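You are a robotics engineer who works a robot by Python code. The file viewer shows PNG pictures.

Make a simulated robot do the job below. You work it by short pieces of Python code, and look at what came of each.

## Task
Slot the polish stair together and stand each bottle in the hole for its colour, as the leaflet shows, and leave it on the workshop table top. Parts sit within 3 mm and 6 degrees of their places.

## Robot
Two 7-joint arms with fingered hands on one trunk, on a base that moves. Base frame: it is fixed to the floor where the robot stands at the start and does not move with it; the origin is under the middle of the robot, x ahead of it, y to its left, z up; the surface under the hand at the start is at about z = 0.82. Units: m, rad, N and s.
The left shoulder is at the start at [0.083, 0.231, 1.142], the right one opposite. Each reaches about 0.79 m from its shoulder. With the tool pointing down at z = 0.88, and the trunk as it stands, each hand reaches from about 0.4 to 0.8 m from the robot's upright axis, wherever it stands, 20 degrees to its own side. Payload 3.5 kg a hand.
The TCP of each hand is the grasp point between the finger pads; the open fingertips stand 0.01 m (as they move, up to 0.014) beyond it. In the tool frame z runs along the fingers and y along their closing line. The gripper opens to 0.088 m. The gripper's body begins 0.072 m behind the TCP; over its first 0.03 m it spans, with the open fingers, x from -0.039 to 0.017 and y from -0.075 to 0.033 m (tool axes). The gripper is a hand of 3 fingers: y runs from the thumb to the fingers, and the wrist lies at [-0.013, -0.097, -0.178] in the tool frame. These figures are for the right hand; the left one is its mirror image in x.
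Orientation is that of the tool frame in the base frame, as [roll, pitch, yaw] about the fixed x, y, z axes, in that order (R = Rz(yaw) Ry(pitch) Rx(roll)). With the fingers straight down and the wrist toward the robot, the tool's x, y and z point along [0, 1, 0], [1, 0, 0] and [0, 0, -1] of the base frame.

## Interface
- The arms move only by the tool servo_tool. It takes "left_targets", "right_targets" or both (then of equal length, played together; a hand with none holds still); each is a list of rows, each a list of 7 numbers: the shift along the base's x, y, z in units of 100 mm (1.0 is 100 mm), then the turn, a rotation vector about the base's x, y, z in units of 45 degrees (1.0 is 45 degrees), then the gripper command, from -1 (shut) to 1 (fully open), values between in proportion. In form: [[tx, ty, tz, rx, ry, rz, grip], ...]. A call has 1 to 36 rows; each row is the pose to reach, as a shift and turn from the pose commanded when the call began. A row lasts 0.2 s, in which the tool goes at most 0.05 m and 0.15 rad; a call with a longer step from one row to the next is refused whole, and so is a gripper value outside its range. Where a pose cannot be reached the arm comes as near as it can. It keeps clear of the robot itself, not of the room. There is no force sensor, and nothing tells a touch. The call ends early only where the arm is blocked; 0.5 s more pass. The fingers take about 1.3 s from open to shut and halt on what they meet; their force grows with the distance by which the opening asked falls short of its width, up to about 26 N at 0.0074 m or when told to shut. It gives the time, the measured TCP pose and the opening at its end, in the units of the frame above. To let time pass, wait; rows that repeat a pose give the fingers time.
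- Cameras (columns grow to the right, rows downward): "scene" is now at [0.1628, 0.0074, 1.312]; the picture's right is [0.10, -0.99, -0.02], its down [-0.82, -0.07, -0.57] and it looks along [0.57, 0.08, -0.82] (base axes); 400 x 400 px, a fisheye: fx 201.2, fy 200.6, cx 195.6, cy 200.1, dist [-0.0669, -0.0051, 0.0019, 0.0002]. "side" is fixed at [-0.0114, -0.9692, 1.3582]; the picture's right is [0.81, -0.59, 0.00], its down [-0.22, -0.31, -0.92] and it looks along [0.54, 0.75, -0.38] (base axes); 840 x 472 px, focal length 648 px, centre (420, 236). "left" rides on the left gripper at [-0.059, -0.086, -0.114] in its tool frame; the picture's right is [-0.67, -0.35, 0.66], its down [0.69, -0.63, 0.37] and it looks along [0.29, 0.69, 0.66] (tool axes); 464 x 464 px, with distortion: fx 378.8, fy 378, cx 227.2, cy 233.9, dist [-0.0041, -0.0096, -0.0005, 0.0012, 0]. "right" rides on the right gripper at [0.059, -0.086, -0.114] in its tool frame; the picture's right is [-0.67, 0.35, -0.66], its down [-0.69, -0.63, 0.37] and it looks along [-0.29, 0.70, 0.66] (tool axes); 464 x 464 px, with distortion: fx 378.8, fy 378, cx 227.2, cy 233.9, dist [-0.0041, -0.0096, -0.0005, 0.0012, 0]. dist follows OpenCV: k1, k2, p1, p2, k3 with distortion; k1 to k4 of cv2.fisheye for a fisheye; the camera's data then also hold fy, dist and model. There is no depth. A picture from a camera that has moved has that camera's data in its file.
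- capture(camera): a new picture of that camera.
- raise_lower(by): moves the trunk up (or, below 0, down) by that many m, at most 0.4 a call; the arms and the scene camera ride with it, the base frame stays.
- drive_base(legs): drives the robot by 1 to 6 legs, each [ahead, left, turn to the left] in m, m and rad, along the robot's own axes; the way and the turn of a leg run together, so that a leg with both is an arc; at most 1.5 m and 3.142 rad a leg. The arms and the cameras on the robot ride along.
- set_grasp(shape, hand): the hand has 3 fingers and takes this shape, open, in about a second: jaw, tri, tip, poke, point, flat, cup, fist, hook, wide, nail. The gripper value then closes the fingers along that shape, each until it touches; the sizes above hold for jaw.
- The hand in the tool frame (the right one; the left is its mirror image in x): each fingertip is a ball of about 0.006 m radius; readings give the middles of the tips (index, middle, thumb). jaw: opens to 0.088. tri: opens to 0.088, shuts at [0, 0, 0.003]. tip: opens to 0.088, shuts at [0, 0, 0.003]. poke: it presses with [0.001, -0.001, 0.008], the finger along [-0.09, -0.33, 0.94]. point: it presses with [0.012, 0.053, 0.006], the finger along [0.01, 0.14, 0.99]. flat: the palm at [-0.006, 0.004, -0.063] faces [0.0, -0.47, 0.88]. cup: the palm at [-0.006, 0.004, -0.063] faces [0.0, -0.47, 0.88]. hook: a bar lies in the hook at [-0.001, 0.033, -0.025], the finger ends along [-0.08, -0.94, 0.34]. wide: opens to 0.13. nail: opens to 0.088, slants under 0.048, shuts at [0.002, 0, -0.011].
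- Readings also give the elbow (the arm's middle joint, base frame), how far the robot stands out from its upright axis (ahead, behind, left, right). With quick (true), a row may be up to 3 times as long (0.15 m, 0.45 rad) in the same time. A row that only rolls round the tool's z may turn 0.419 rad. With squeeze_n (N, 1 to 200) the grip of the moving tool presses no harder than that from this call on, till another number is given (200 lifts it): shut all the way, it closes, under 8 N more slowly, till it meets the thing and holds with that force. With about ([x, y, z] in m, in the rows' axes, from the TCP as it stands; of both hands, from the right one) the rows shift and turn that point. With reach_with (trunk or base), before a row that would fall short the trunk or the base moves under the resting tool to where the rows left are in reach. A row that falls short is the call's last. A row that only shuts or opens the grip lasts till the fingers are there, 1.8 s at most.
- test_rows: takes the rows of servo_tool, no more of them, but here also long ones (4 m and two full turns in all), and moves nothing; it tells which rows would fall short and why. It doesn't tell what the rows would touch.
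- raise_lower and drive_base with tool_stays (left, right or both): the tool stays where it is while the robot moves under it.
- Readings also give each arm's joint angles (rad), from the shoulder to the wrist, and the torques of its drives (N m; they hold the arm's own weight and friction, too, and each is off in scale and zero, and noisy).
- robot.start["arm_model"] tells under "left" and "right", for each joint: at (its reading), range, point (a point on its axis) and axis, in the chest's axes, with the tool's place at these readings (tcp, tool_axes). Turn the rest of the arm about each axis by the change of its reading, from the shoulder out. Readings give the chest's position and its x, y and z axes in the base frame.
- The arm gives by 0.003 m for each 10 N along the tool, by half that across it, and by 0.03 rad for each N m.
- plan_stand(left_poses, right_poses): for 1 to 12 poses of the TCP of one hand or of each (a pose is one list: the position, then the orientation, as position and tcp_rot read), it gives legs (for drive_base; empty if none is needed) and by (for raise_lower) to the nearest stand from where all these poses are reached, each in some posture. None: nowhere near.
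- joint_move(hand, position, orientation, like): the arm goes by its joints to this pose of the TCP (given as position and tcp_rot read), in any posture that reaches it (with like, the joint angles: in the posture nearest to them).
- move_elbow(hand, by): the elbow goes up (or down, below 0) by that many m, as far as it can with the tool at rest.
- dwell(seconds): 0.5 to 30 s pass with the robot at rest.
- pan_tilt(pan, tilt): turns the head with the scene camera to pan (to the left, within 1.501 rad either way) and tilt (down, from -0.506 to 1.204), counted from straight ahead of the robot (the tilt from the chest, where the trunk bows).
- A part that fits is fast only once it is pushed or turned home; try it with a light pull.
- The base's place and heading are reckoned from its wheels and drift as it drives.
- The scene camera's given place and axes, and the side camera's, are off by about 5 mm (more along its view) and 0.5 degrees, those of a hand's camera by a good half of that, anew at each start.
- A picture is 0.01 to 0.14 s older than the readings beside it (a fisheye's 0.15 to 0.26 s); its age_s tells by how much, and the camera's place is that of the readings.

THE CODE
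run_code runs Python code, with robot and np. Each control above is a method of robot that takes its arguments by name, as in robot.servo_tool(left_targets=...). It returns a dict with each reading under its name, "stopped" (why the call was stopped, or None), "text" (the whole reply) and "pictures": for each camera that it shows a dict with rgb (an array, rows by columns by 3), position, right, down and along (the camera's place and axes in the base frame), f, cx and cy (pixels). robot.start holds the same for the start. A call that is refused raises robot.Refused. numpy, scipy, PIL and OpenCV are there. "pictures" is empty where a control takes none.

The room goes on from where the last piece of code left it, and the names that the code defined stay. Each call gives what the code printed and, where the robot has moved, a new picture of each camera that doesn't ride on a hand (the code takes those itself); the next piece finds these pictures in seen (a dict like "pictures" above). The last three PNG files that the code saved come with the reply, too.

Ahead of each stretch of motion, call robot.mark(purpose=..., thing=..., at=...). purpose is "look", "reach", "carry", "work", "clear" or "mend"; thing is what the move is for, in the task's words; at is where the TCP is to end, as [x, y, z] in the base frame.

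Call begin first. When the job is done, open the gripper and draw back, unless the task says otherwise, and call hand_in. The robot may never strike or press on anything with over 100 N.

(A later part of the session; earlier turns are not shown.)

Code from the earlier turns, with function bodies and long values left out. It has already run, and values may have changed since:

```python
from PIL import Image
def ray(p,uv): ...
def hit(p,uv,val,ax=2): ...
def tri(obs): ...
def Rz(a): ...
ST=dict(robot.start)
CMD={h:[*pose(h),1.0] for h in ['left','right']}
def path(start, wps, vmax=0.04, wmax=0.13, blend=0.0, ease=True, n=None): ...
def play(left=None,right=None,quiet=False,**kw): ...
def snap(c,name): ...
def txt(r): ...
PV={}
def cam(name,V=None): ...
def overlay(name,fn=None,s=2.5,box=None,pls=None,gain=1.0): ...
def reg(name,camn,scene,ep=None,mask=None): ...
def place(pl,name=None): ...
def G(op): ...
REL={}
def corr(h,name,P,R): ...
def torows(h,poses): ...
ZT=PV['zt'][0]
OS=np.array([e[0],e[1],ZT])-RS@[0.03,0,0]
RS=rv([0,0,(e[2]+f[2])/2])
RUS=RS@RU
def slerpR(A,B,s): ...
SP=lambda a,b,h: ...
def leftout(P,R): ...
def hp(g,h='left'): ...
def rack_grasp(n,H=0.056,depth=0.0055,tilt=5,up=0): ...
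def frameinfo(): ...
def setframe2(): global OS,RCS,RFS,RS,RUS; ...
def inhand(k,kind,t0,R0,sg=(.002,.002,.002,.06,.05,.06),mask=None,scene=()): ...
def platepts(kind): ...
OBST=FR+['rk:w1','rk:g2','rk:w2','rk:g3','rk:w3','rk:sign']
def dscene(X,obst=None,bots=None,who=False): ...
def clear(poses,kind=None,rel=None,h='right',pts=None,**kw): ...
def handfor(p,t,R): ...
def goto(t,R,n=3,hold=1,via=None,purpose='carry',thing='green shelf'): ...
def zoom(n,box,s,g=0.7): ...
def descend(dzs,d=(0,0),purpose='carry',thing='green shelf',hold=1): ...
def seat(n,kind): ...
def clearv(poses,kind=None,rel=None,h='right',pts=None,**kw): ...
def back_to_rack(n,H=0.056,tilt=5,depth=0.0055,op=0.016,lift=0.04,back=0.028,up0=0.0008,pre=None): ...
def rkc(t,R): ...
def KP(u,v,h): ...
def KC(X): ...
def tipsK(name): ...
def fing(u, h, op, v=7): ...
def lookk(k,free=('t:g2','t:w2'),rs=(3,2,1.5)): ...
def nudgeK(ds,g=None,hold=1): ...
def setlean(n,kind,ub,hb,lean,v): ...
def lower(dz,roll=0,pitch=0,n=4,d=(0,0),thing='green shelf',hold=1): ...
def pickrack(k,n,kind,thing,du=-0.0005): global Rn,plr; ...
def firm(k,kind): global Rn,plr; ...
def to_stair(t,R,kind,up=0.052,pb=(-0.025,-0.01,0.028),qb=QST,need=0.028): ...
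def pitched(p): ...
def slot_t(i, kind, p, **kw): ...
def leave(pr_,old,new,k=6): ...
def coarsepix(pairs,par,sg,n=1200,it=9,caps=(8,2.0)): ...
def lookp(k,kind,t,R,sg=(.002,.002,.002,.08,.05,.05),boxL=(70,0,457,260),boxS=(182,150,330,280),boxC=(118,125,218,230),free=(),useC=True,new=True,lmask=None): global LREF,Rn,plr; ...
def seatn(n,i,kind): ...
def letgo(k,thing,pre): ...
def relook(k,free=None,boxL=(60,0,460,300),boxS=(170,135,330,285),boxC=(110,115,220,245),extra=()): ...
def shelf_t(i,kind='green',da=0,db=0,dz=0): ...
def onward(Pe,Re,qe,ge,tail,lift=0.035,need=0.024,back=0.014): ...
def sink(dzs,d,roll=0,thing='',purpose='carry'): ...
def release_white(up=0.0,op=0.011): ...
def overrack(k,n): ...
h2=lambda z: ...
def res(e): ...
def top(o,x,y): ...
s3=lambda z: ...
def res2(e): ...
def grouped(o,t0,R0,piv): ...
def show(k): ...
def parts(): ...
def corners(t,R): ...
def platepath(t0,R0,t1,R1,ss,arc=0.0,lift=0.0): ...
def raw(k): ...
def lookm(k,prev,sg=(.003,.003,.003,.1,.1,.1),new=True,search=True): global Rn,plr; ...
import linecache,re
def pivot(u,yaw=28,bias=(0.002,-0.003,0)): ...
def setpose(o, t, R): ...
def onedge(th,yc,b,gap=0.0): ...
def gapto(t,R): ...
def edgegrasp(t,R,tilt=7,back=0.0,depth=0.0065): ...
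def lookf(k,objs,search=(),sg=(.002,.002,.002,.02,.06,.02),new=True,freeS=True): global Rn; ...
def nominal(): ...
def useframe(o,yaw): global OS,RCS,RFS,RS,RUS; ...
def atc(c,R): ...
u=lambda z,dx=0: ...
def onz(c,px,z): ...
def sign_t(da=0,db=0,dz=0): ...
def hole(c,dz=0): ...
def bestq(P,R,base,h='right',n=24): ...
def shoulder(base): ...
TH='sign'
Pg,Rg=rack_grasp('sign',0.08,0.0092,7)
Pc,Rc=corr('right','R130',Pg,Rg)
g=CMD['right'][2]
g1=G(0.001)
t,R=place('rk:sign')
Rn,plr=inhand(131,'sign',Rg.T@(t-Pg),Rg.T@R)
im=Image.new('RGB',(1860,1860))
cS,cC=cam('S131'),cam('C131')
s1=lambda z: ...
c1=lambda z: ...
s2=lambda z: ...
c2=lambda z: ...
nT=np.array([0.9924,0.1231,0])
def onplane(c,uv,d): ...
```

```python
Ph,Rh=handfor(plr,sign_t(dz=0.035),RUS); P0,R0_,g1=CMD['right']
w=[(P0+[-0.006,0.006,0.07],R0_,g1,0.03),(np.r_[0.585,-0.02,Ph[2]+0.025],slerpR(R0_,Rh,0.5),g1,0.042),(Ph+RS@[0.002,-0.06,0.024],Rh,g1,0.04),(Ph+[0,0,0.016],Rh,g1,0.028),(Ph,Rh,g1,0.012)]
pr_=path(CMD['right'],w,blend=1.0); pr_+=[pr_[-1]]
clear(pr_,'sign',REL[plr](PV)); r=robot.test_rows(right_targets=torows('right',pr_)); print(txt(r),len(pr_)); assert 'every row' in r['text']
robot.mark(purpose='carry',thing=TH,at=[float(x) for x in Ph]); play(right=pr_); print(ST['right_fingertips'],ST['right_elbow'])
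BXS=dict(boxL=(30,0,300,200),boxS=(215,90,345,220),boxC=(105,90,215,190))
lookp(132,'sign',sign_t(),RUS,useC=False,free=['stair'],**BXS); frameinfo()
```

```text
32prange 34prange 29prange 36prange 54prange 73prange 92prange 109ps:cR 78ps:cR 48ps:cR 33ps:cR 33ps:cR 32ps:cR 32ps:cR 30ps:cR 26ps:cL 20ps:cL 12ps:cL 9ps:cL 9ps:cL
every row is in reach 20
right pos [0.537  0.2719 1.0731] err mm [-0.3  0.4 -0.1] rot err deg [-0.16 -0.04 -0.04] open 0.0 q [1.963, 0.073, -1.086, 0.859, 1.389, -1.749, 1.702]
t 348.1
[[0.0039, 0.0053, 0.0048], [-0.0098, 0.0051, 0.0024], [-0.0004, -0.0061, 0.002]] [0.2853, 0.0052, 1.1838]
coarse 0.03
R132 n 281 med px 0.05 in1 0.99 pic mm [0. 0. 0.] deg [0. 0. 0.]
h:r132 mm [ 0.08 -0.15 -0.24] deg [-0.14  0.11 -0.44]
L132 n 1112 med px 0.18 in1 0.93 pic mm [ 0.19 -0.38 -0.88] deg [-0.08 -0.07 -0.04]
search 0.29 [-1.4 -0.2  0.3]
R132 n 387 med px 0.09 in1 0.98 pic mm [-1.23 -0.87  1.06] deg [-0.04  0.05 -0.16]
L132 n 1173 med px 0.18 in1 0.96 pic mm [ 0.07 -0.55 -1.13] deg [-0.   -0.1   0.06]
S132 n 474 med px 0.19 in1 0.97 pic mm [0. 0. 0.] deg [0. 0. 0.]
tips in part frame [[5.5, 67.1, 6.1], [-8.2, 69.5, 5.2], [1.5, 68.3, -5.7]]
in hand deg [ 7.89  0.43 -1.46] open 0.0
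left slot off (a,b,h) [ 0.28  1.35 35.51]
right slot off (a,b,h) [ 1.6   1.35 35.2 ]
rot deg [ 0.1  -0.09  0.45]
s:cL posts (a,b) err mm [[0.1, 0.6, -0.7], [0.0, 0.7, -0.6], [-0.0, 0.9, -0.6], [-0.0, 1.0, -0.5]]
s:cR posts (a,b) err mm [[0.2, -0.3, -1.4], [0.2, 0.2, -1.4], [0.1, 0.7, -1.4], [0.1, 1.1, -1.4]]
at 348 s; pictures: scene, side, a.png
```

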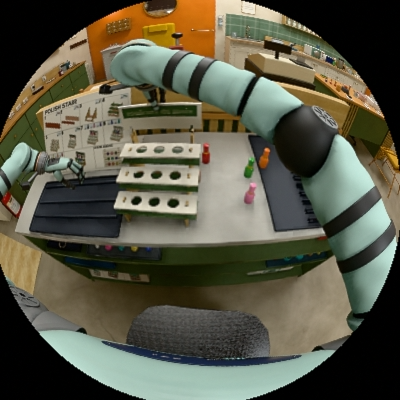

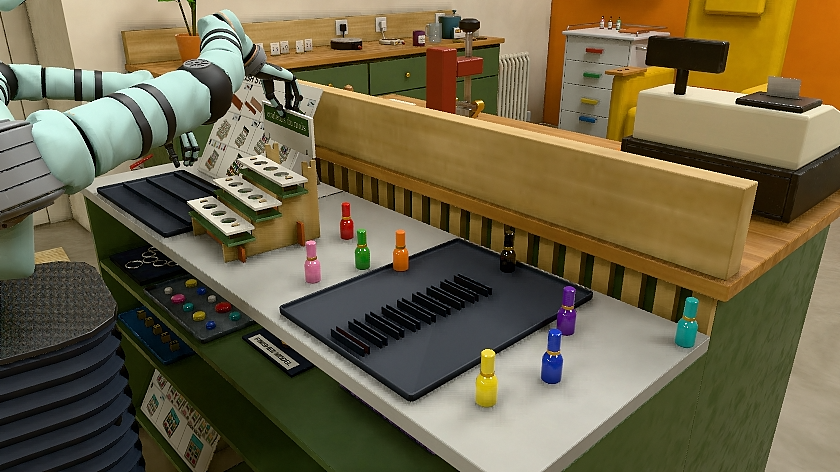

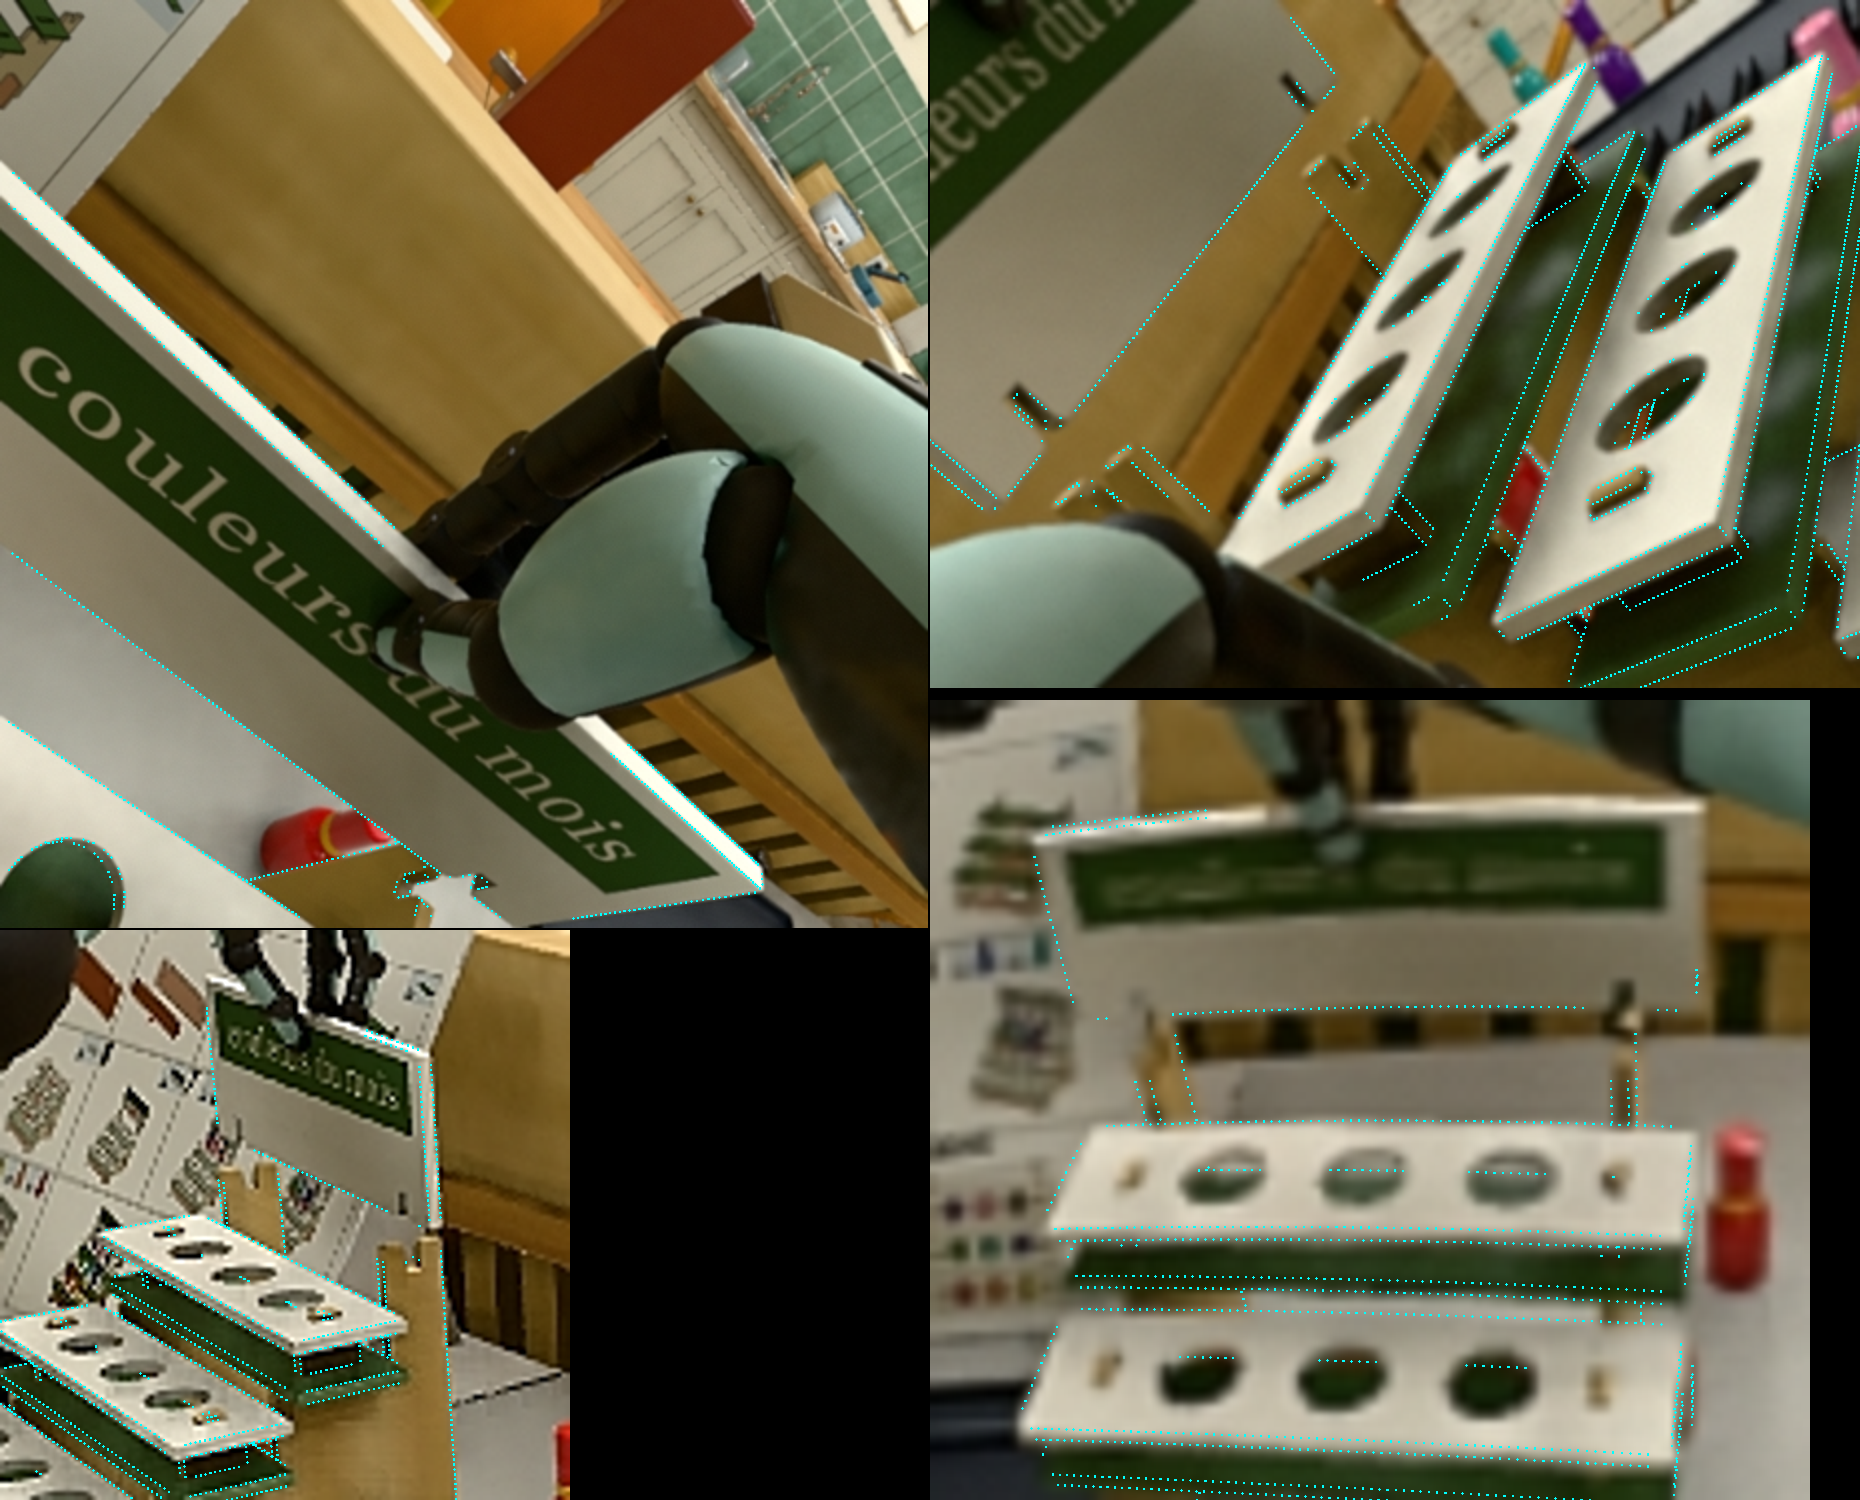

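```python
goto(sign_t(db=0.001,dz=0.0265),RUS,n=3,thing=TH)
lookp(133,'sign',sign_t(db=0.001),RUS,useC=False,free=['stair'],**BXS); frameinfo()
im=Image.new('RGB',(1860,1200)); im.paste(overlay('L133',s=6,box=(30,10,185,160)),(0,0)); im.paste(overlay('R133',s=7,box=(160,370,290,464)),(930,0)); im.paste(zoom('S133',(255,125,330,175),10,0.8),(930,680)); im.save('b.png')
```

```text
move mm [-0.82 -0.21 -8.85]
right pos [0.5372 0.271  1.0628] err mm [ 0.8 -0.3 -1.6] rot err deg [-0.06 -0.12  0.41] open 0.0 q [1.943, 0.077, -1.096, 0.885, 1.377, -1.747, 1.719]
t 349.0
coarse 0.03
R133 n 281 med px 0.04 in1 0.98 pic mm [0. 0. 0.] deg [0. 0. 0.]
h:r133 mm [0.09 0.23 0.31] deg [ 0.03 -0.11  0.11]
L133 n 1112 med px 0.19 in1 0.93 pic mm [ 0.08 -0.57 -1.1 ] deg [-0.01 -0.1   0.04]
search 0.25 [ 0.8 -1.4  0.3]
R133 n 395 med px 0.10 in1 0.97 pic mm [-0.09 -1.38  0.28] deg [-0.09 -0.   -0.12]
L133 n 1172 med px 0.18 in1 0.96 pic mm [-0.09 -0.58 -1.1 ] deg [ 0.01 -0.13  0.08]
S133 n 477 med px 0.19 in1 0.97 pic mm [0. 0. 0.] deg [0. 0. 0.]
tips in part frame [[5.7, 67.2, 6.0], [-8.0, 69.6, 5.1], [1.7, 68.4, -5.8]]
in hand deg [ 7.92  0.46 -1.46] open 0.0
left slot off (a,b,h) [-0.56 -0.43 25.89]
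right slot off (a,b,h) [ 0.78 -0.42 25.64]
rot deg [ 0.08 -0.07  0.45]
s:cL posts (a,b) err mm [[0.1, 0.6, -0.7], [0.1, 0.7, -0.7], [0.1, 0.9, -0.6], [0.1, 1.0, -0.6]]
s:cR posts (a,b) err mm [[0.2, -0.3, -1.4], [0.2, 0.2, -1.4], [0.2, 0.7, -1.5], [0.2, 1.1, -1.5]]
at 349 s; pictures: scene, side, a.png, b.png
```

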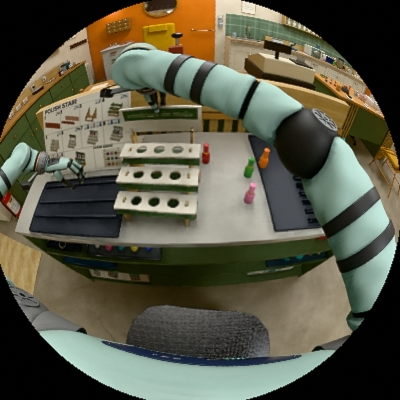

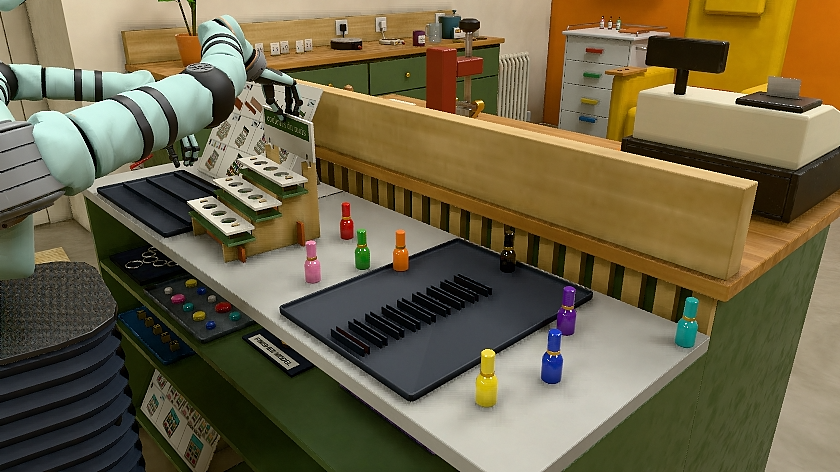

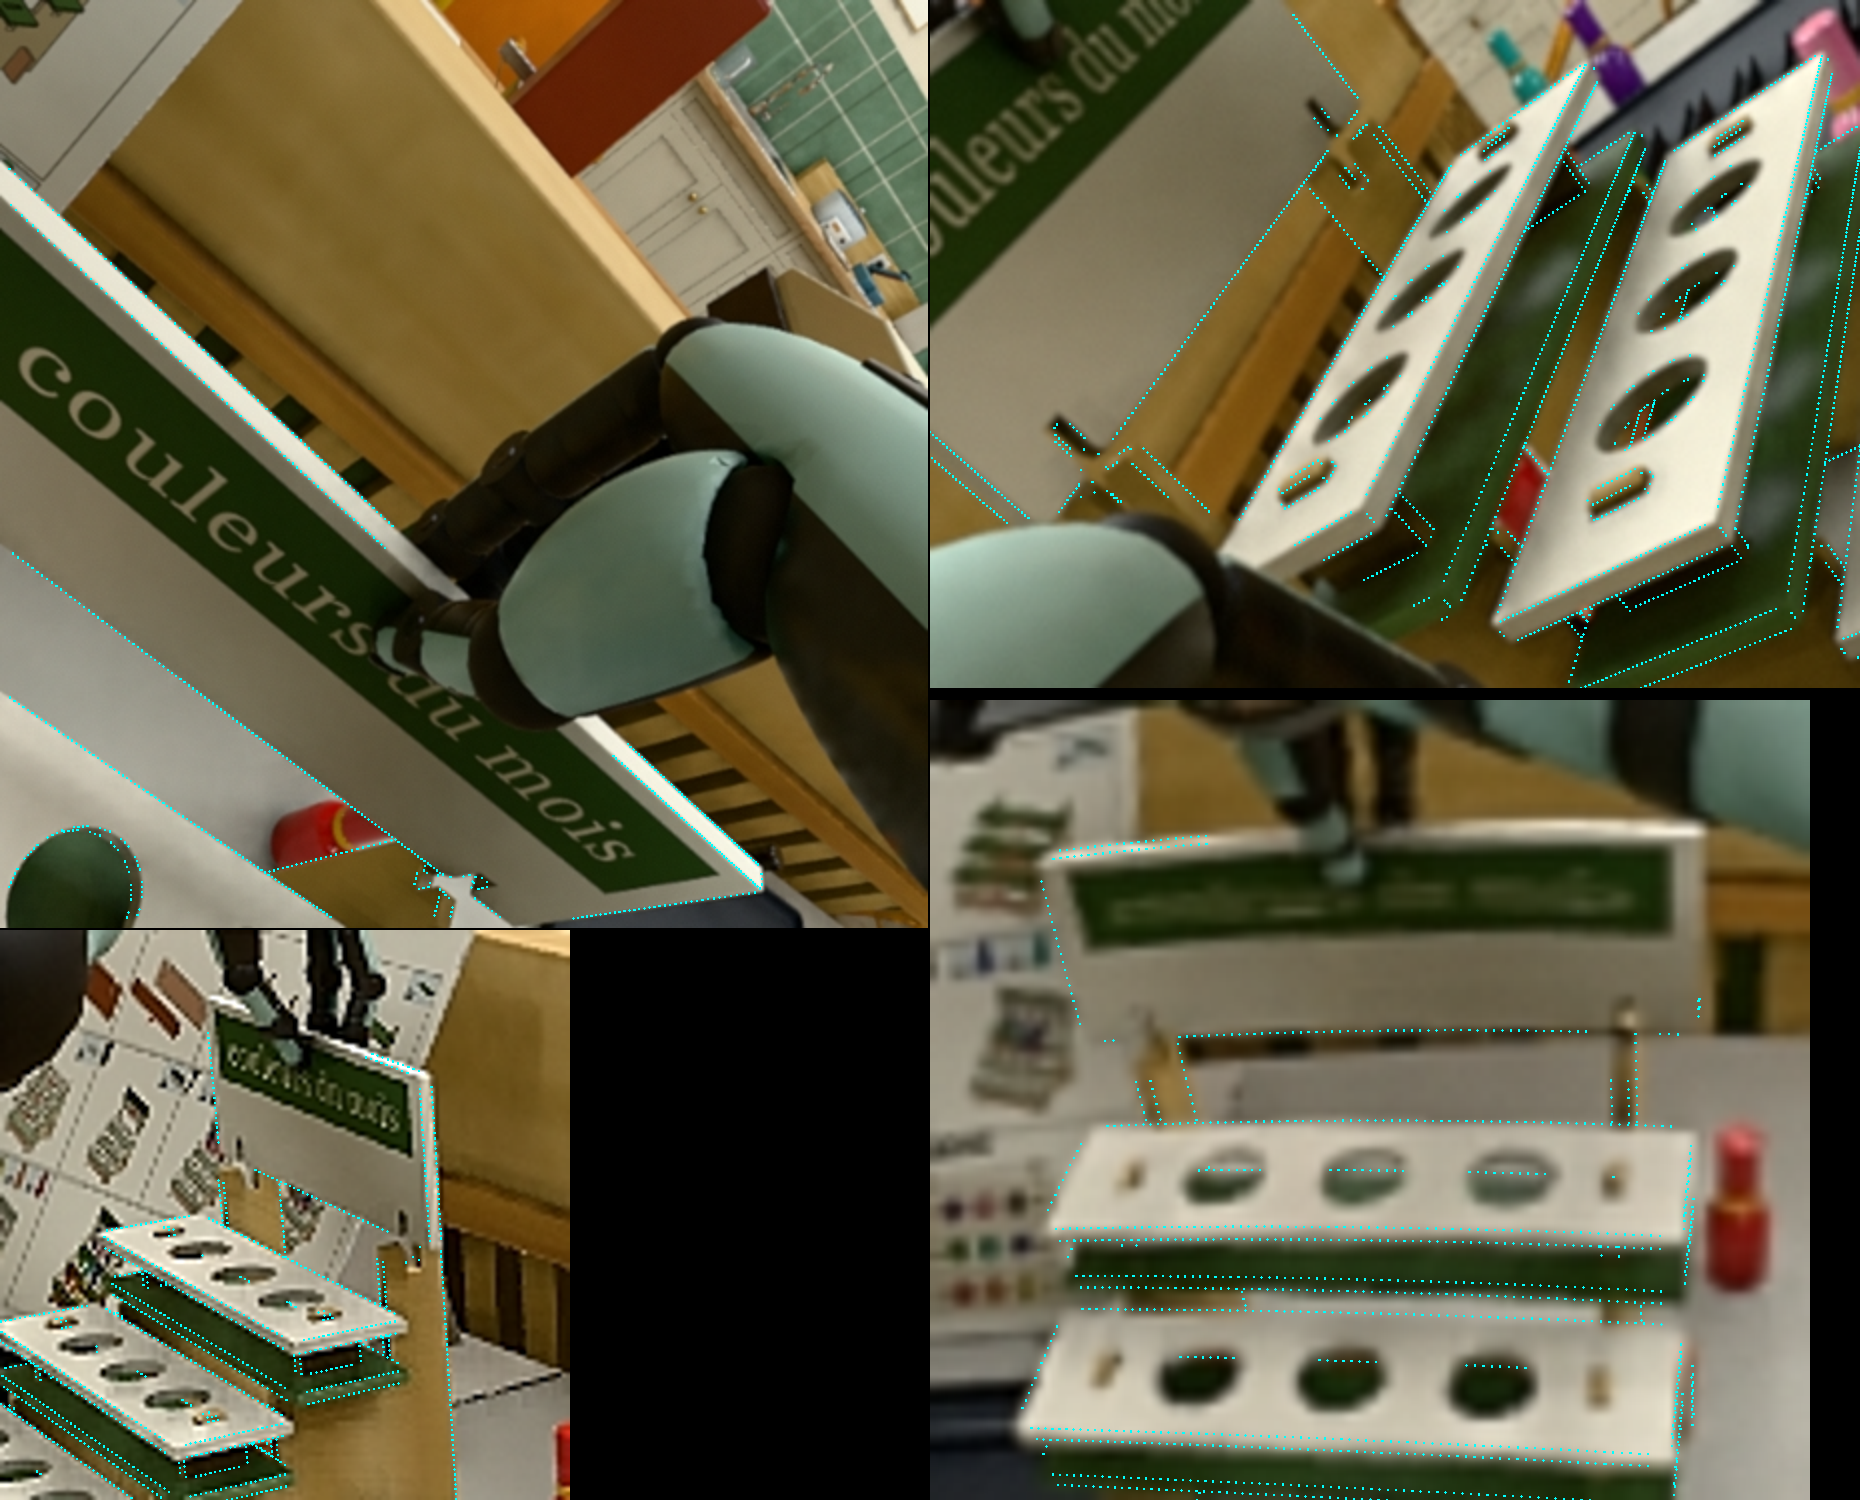

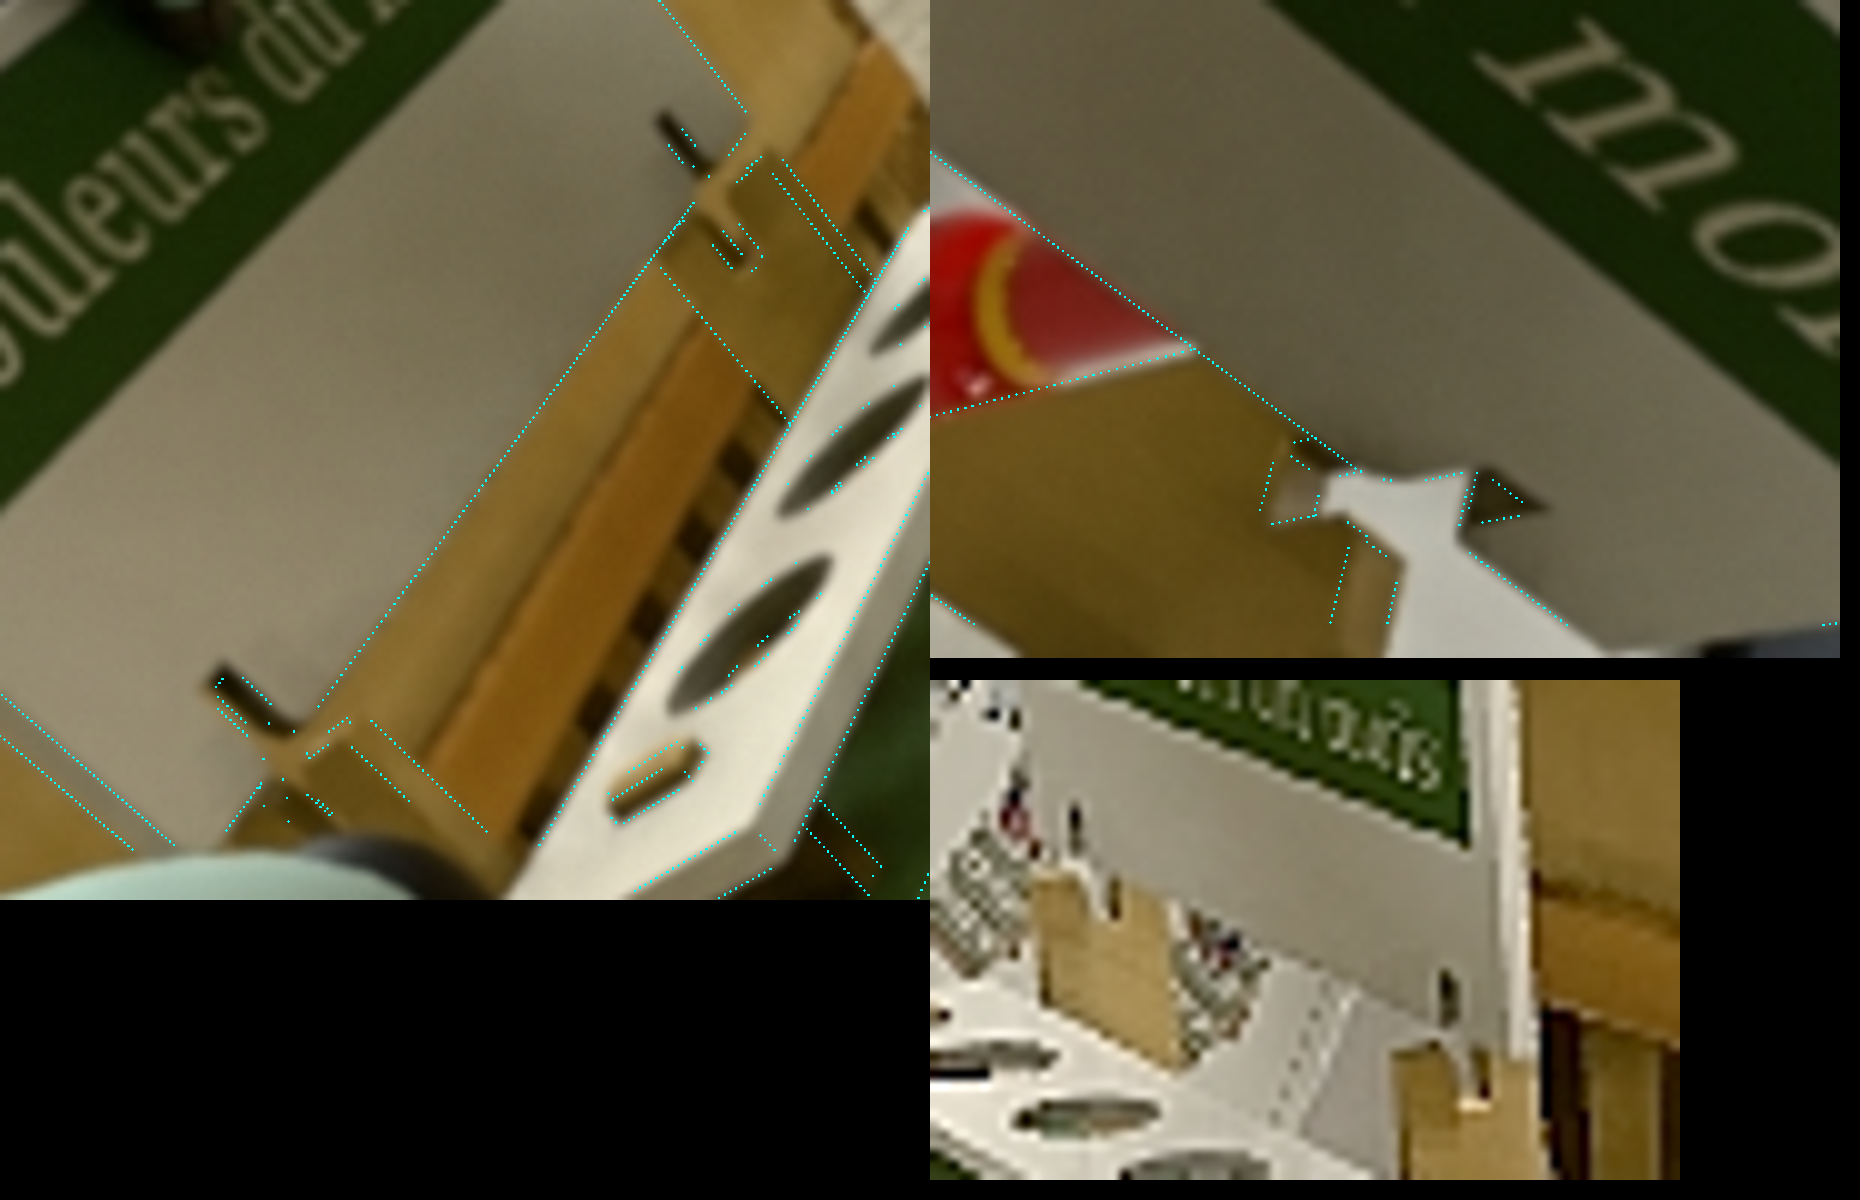

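```python
P0,R0_,g1=CMD['right']
pr_=[(P0+RS@[-0.0001,0.0003,-z*1e-3],Rz(-0.3)@R0_,g1) for z in(1,3.5,7,11,15,19,22.5,25,26.2)]; pr_+=[pr_[-1]]
robot.mark(purpose='work',thing=TH,at=[float(x) for x in pr_[-1][0]]); play(right=pr_); print(ST['right_fingertips'],ST['right_joint torques'])
lookp(134,'sign',sign_t(db=0.001),RUS,useC=False,free=['stair'],**BXS); frameinfo()
im=Image.new('RGB',(1860,1200)); im.paste(overlay('L134',s=6,box=(30,10,185,160)),(0,0)); im.paste(overlay('R134',s=7,box=(160,370,290,464)),(930,0)); im.paste(zoom('S134',(255,125,330,175),10,0.8),(930,680)); im.save('b.png')
```

```text
right pos [0.5344 0.2702 1.0474] err mm [-1.9 -1.4  9.2] rot err deg [-0.06 -0.35  0.02] open 0.0 q [1.911, 0.07, -1.114, 0.897, 1.344, -1.731, 1.742]
t 351.1
[[0.0049, 0.004, 0.0038], [-0.0092, 0.0067, 0.0038], [-0.002, -0.0067, 0.0019]] [3.53, 0.79, -0.13, -0.61, 1.94, 0.07, -0.2]
coarse 0.09
R134 n 271 med px 0.06 in1 0.99 pic mm [0. 0. 0.] deg [0. 0. 0.]
h:r134 mm [-1.06  0.5  -1.49] deg [-1.52  0.73 -4.32]
L134 n 1092 med px 0.26 in1 0.91 pic mm [-0.52  1.29  0.75] deg [-0.06 -0.16  0.04]
search 0.35 [-1.4 -1.5 -0. ]
R134 n 417 med px 0.16 in1 0.99 pic mm [-1.39 -1.09  0.42] deg [-0.01  0.11 -0.12]
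L134 n 1160 med px 0.21 in1 0.94 pic mm [-0.94  0.84  0.1 ] deg [ 0.06 -0.21  0.06]
S134 n 474 med px 0.21 in1 0.96 pic mm [0. 0. 0.] deg [0. 0. 0.]
tips in part frame [[7.0, 65.5, 5.3], [-7.3, 66.0, 6.5], [1.3, 66.3, -6.2]]
in hand deg [ 6.21  1.07 -5.98] open 0.0
left slot off (a,b,h) [-6.12 -1.21 11.82]
right slot off (a,b,h) [ 7.01 -0.7  10.95]
rot deg [ 0.37 -2.07  4.42]
s:cL posts (a,b) err mm [[0.1, 0.1, -0.8], [0.0, 0.2, -0.7], [-0.1, 0.4, -0.5], [-0.2, 0.4, -0.4]]
s:cR posts (a,b) err mm [[0.2, -0.7, -1.7], [0.1, -0.3, -1.6], [0.0, 0.2, -1.4], [-0.0, 0.6, -1.3]]
at 351 s; pictures: scene, side, a.png, b.png
```

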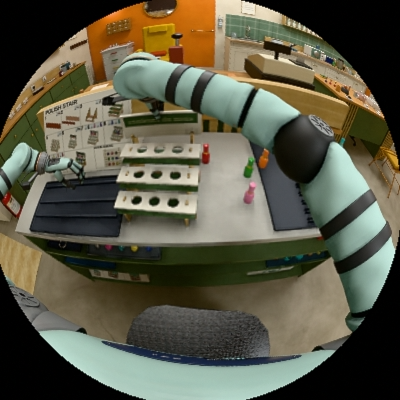

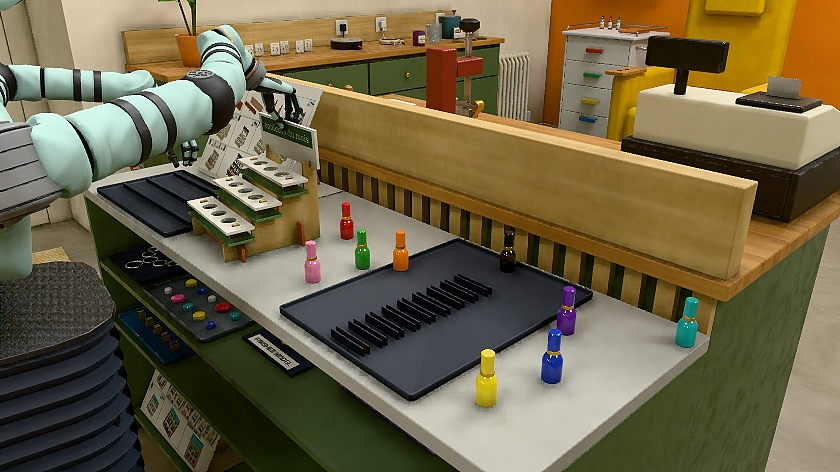

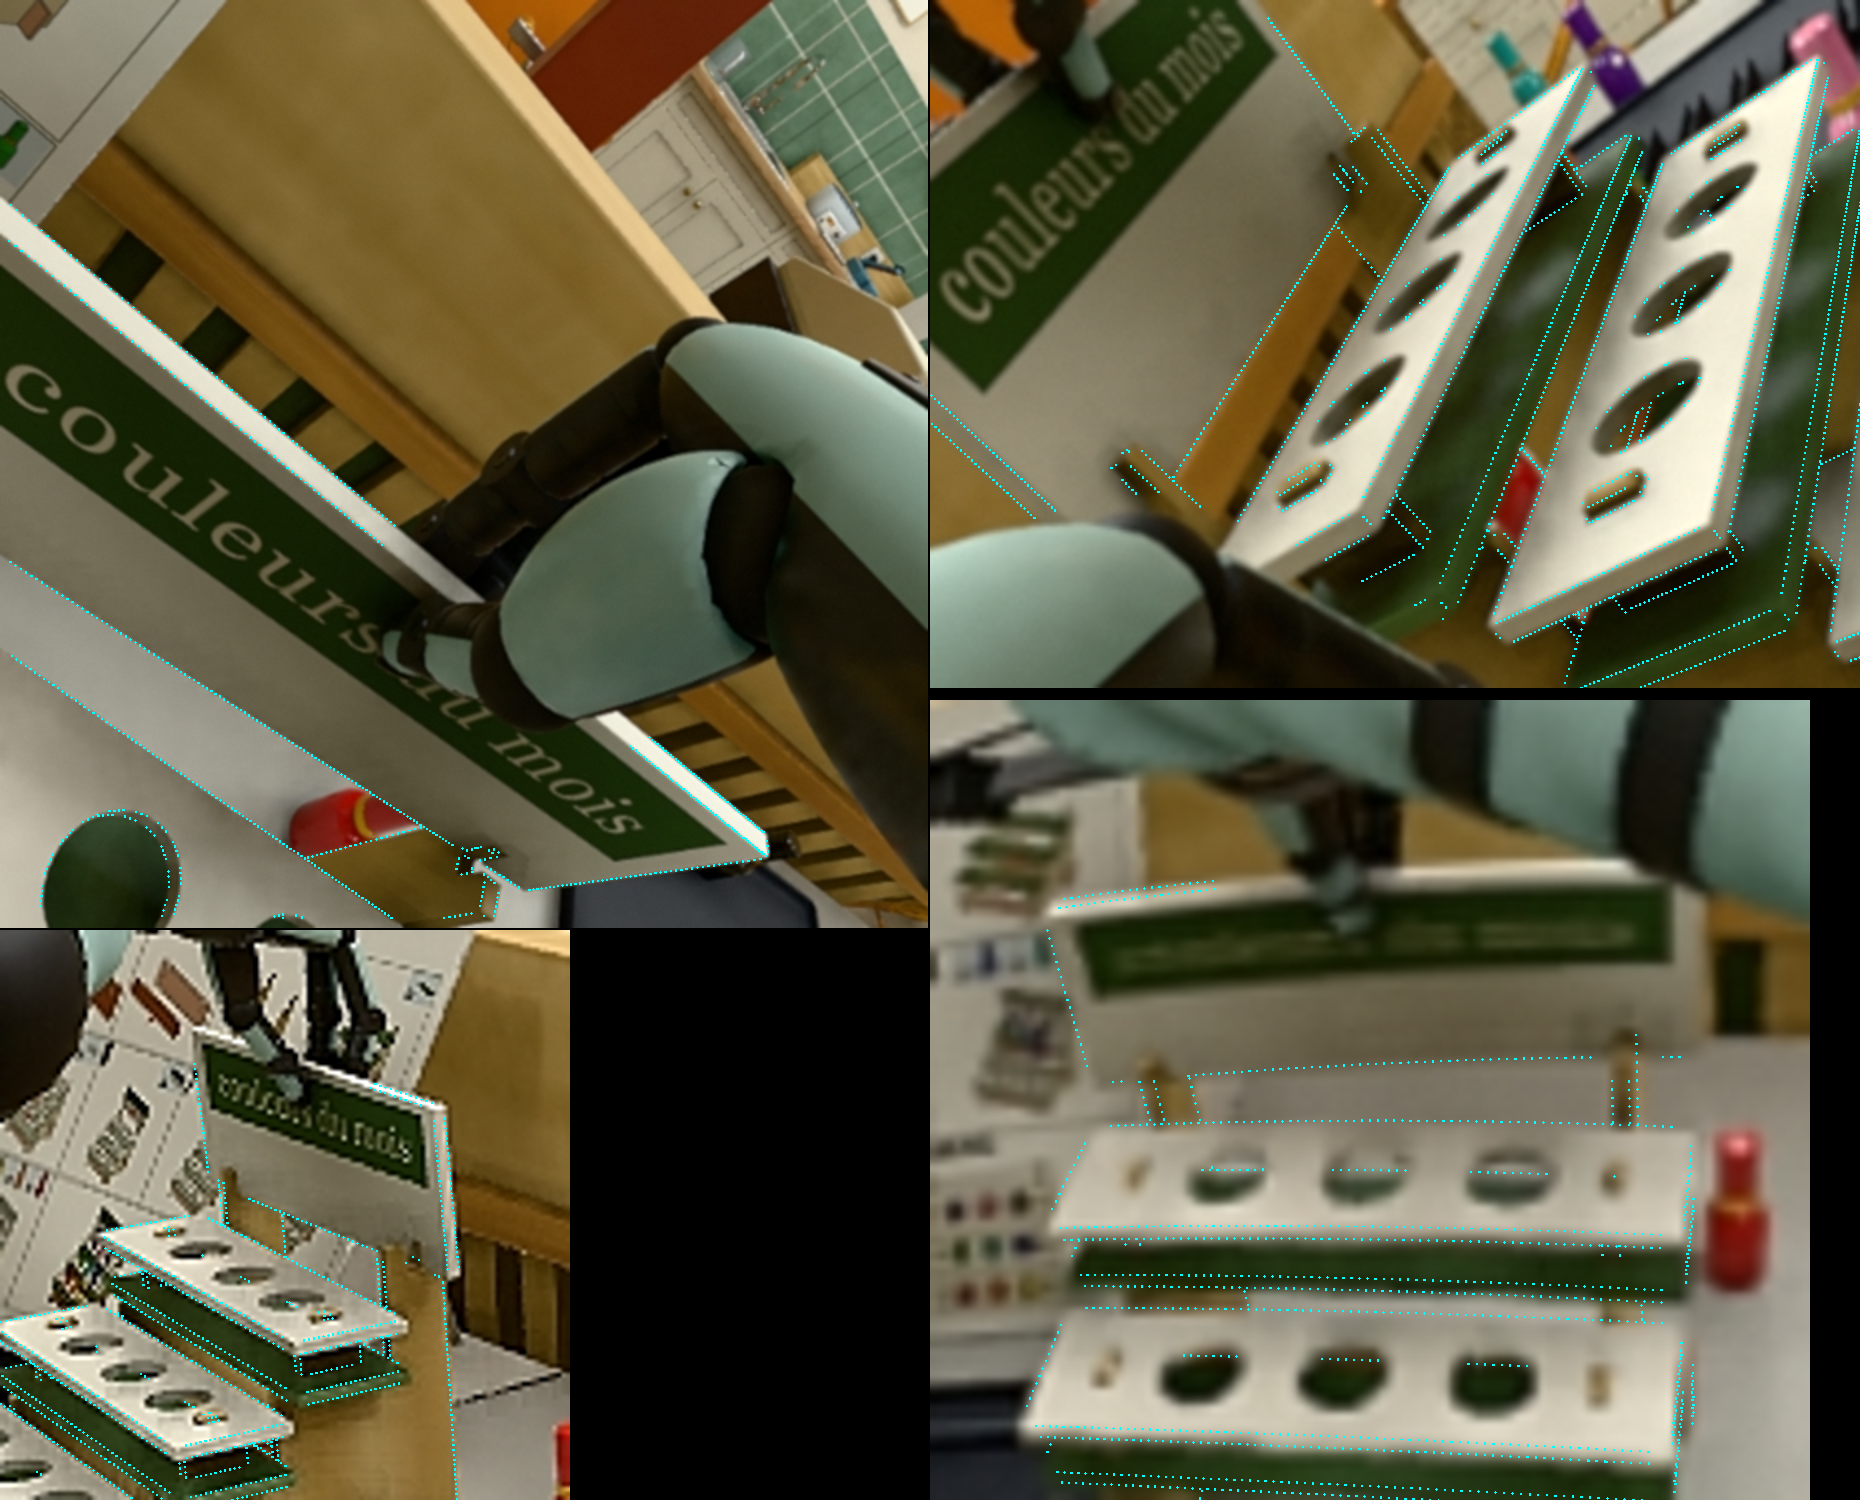

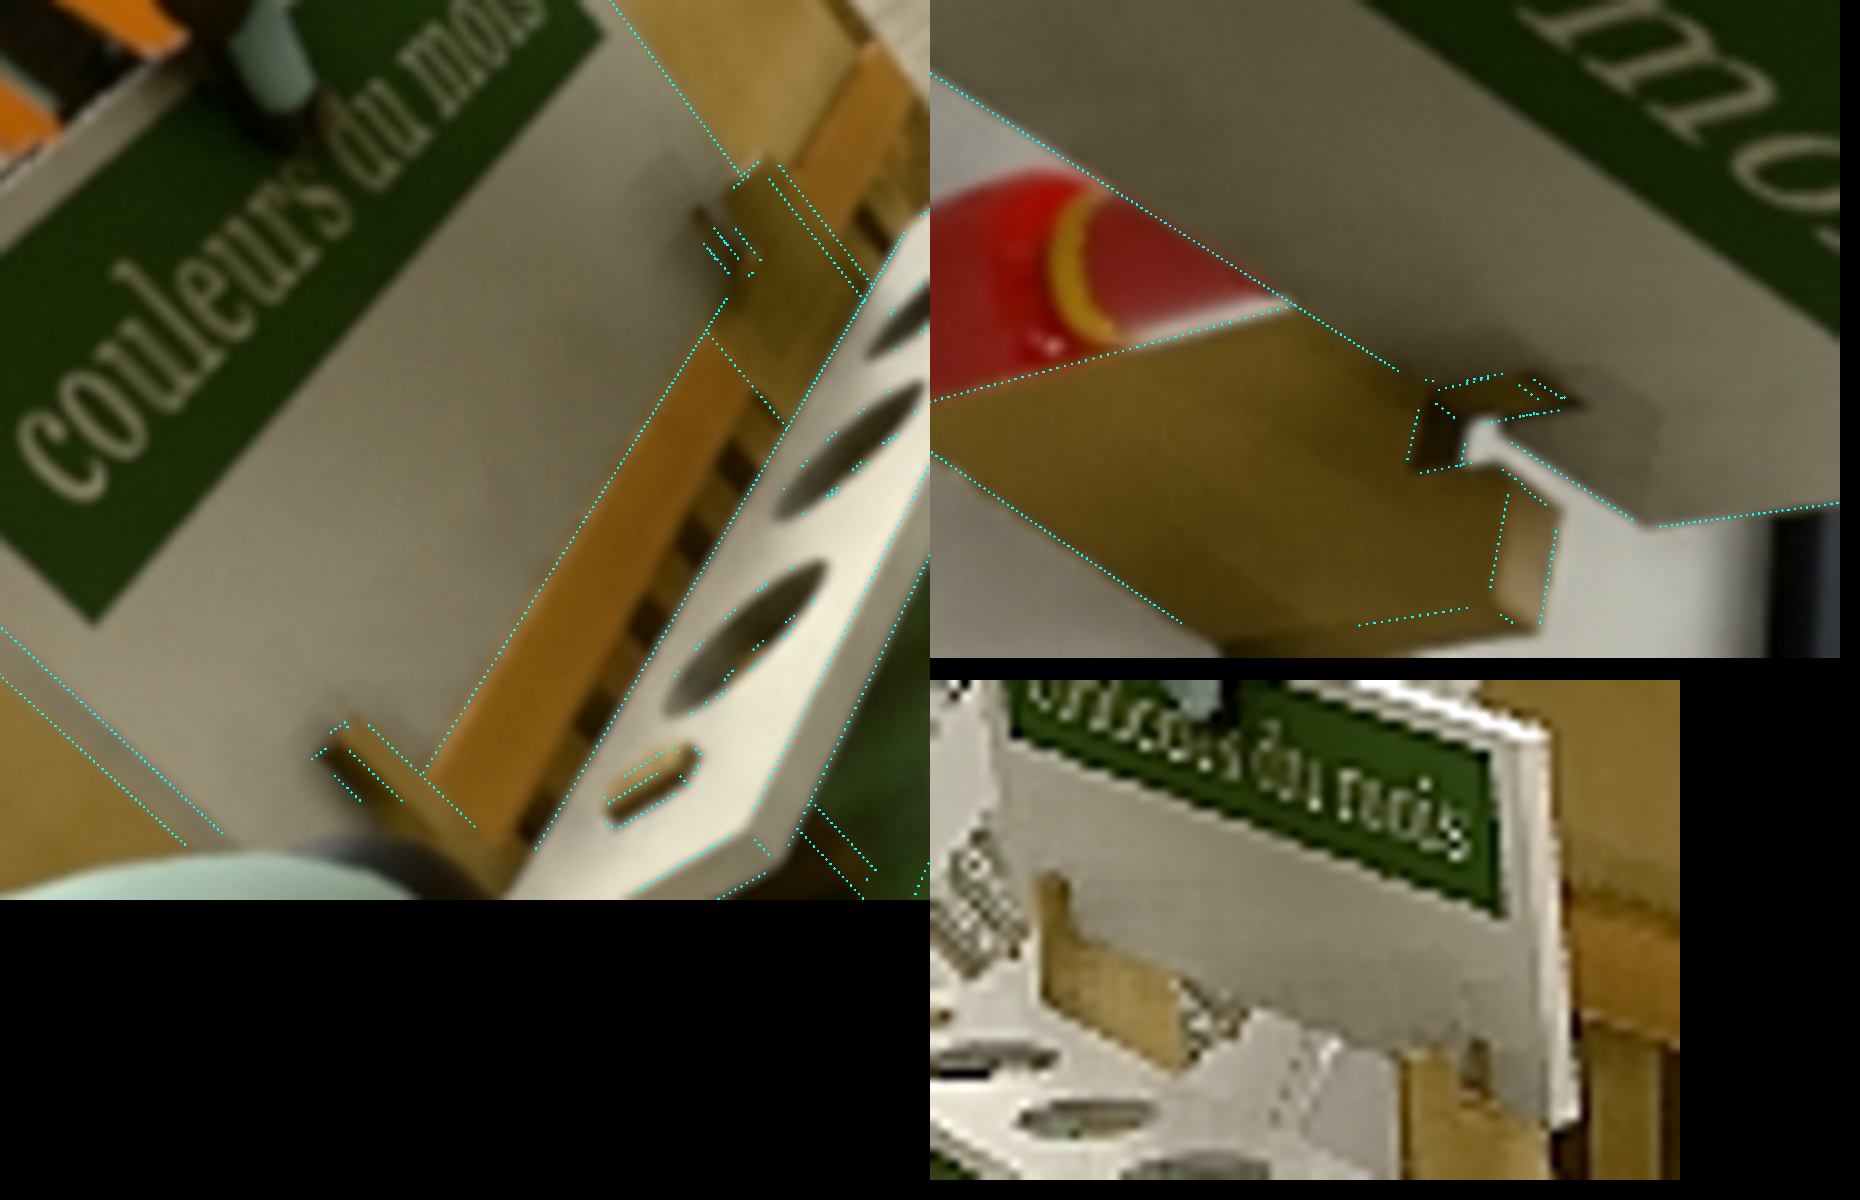

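```python
P0,R0_,g1=CMD['right']; g2=G(0.0041)
pr_=[(P0+[0,0,z*1e-3],R0_,g1) for z in(4,8,9.5)]+[(P0+[0,0,0.0095],R0_,g2)]+[(P0+[0,0,z*1e-3],R0_,g2) for z in(11.5,13,13)]
robot.mark(purpose='mend',thing=TH,at=[float(x) for x in pr_[-1][0]]); play(right=pr_); print(ST['right_fingertips'],ST['right_joint torques'])
def looks(k):
    lookp(k,'sign',sign_t(db=0.0007),RUS,useC=False,free=['stair'],sg=(.002,.002,.002,.06,.05,.08),**BXS); frameinfo()
    im=Image.new('RGB',(1860,1200)); im.paste(overlay('L%d'%k,s=6,box=(30,10,185,160)),(0,0)); im.paste(overlay('R%d'%k,s=7,box=(160,370,290,464)),(930,0)); im.paste(zoom('S%d'%k,(255,125,330,175),10,0.8),(930,680)); im.save('b.png')
looks(135)
```

```text
right pos [0.5361 0.2722 1.0508] err mm [-0.2  0.6 -0.4] rot err deg [-0.11  0.1   0.25] open 0.0047 q [1.922, 0.068, -1.103, 0.894, 1.356, -1.745, 1.74]
t 353.4
[[0.0064, 0.0057, 0.003], [-0.0094, 0.0083, 0.004], [-0.0001, -0.0082, 0.0022]] [14.75, 5.2, 4.35, 0.39, -0.43, -0.03, 0.03]
coarse 0.11
R135 n 263 med px 0.06 in1 0.99 pic mm [0. 0. 0.] deg [0. 0. 0.]
h:r135 mm [0.61 0.33 4.23] deg [ 1.13 -0.32  0.22]
L135 n 1098 med px 0.21 in1 0.92 pic mm [-0.83 -0.32  0.08] deg [ 0.06 -0.11 -0.05]
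search 0.31 [0.4 0.3 0.2]
R135 n 397 med px 0.12 in1 0.98 pic mm [-0.4   0.04  0.08] deg [-0.07 -0.09 -0.05]
L135 n 1167 med px 0.20 in1 0.95 pic mm [-1.1  -0.36 -0.66] deg [ 0.16 -0.15  0.07]
S135 n 473 med px 0.20 in1 0.97 pic mm [0. 0. 0.] deg [0. 0. 0.]
tips in part frame [[7.7, 70.5, 6.4], [-8.3, 70.0, 7.5], [2.7, 69.6, -8.1]]
in hand deg [ 7.32  0.84 -5.76] open 0.0047
left slot off (a,b,h) [-5.71  0.07 10.94]
right slot off (a,b,h) [ 7.13  0.56 11.05]
rot deg [-0.01 -0.57  4.33]
s:cL posts (a,b) err mm [[-0.1, 0.8, -0.5], [-0.1, 1.0, -0.5], [-0.1, 1.2, -0.4], [-0.1, 1.3, -0.4]]
s:cR posts (a,b) err mm [[0.2, -0.0, -1.3], [0.2, 0.5, -1.3], [0.2, 1.1, -1.3], [0.3, 1.5, -1.4]]
at 353 s; pictures: scene, side, a.png, b.png
```

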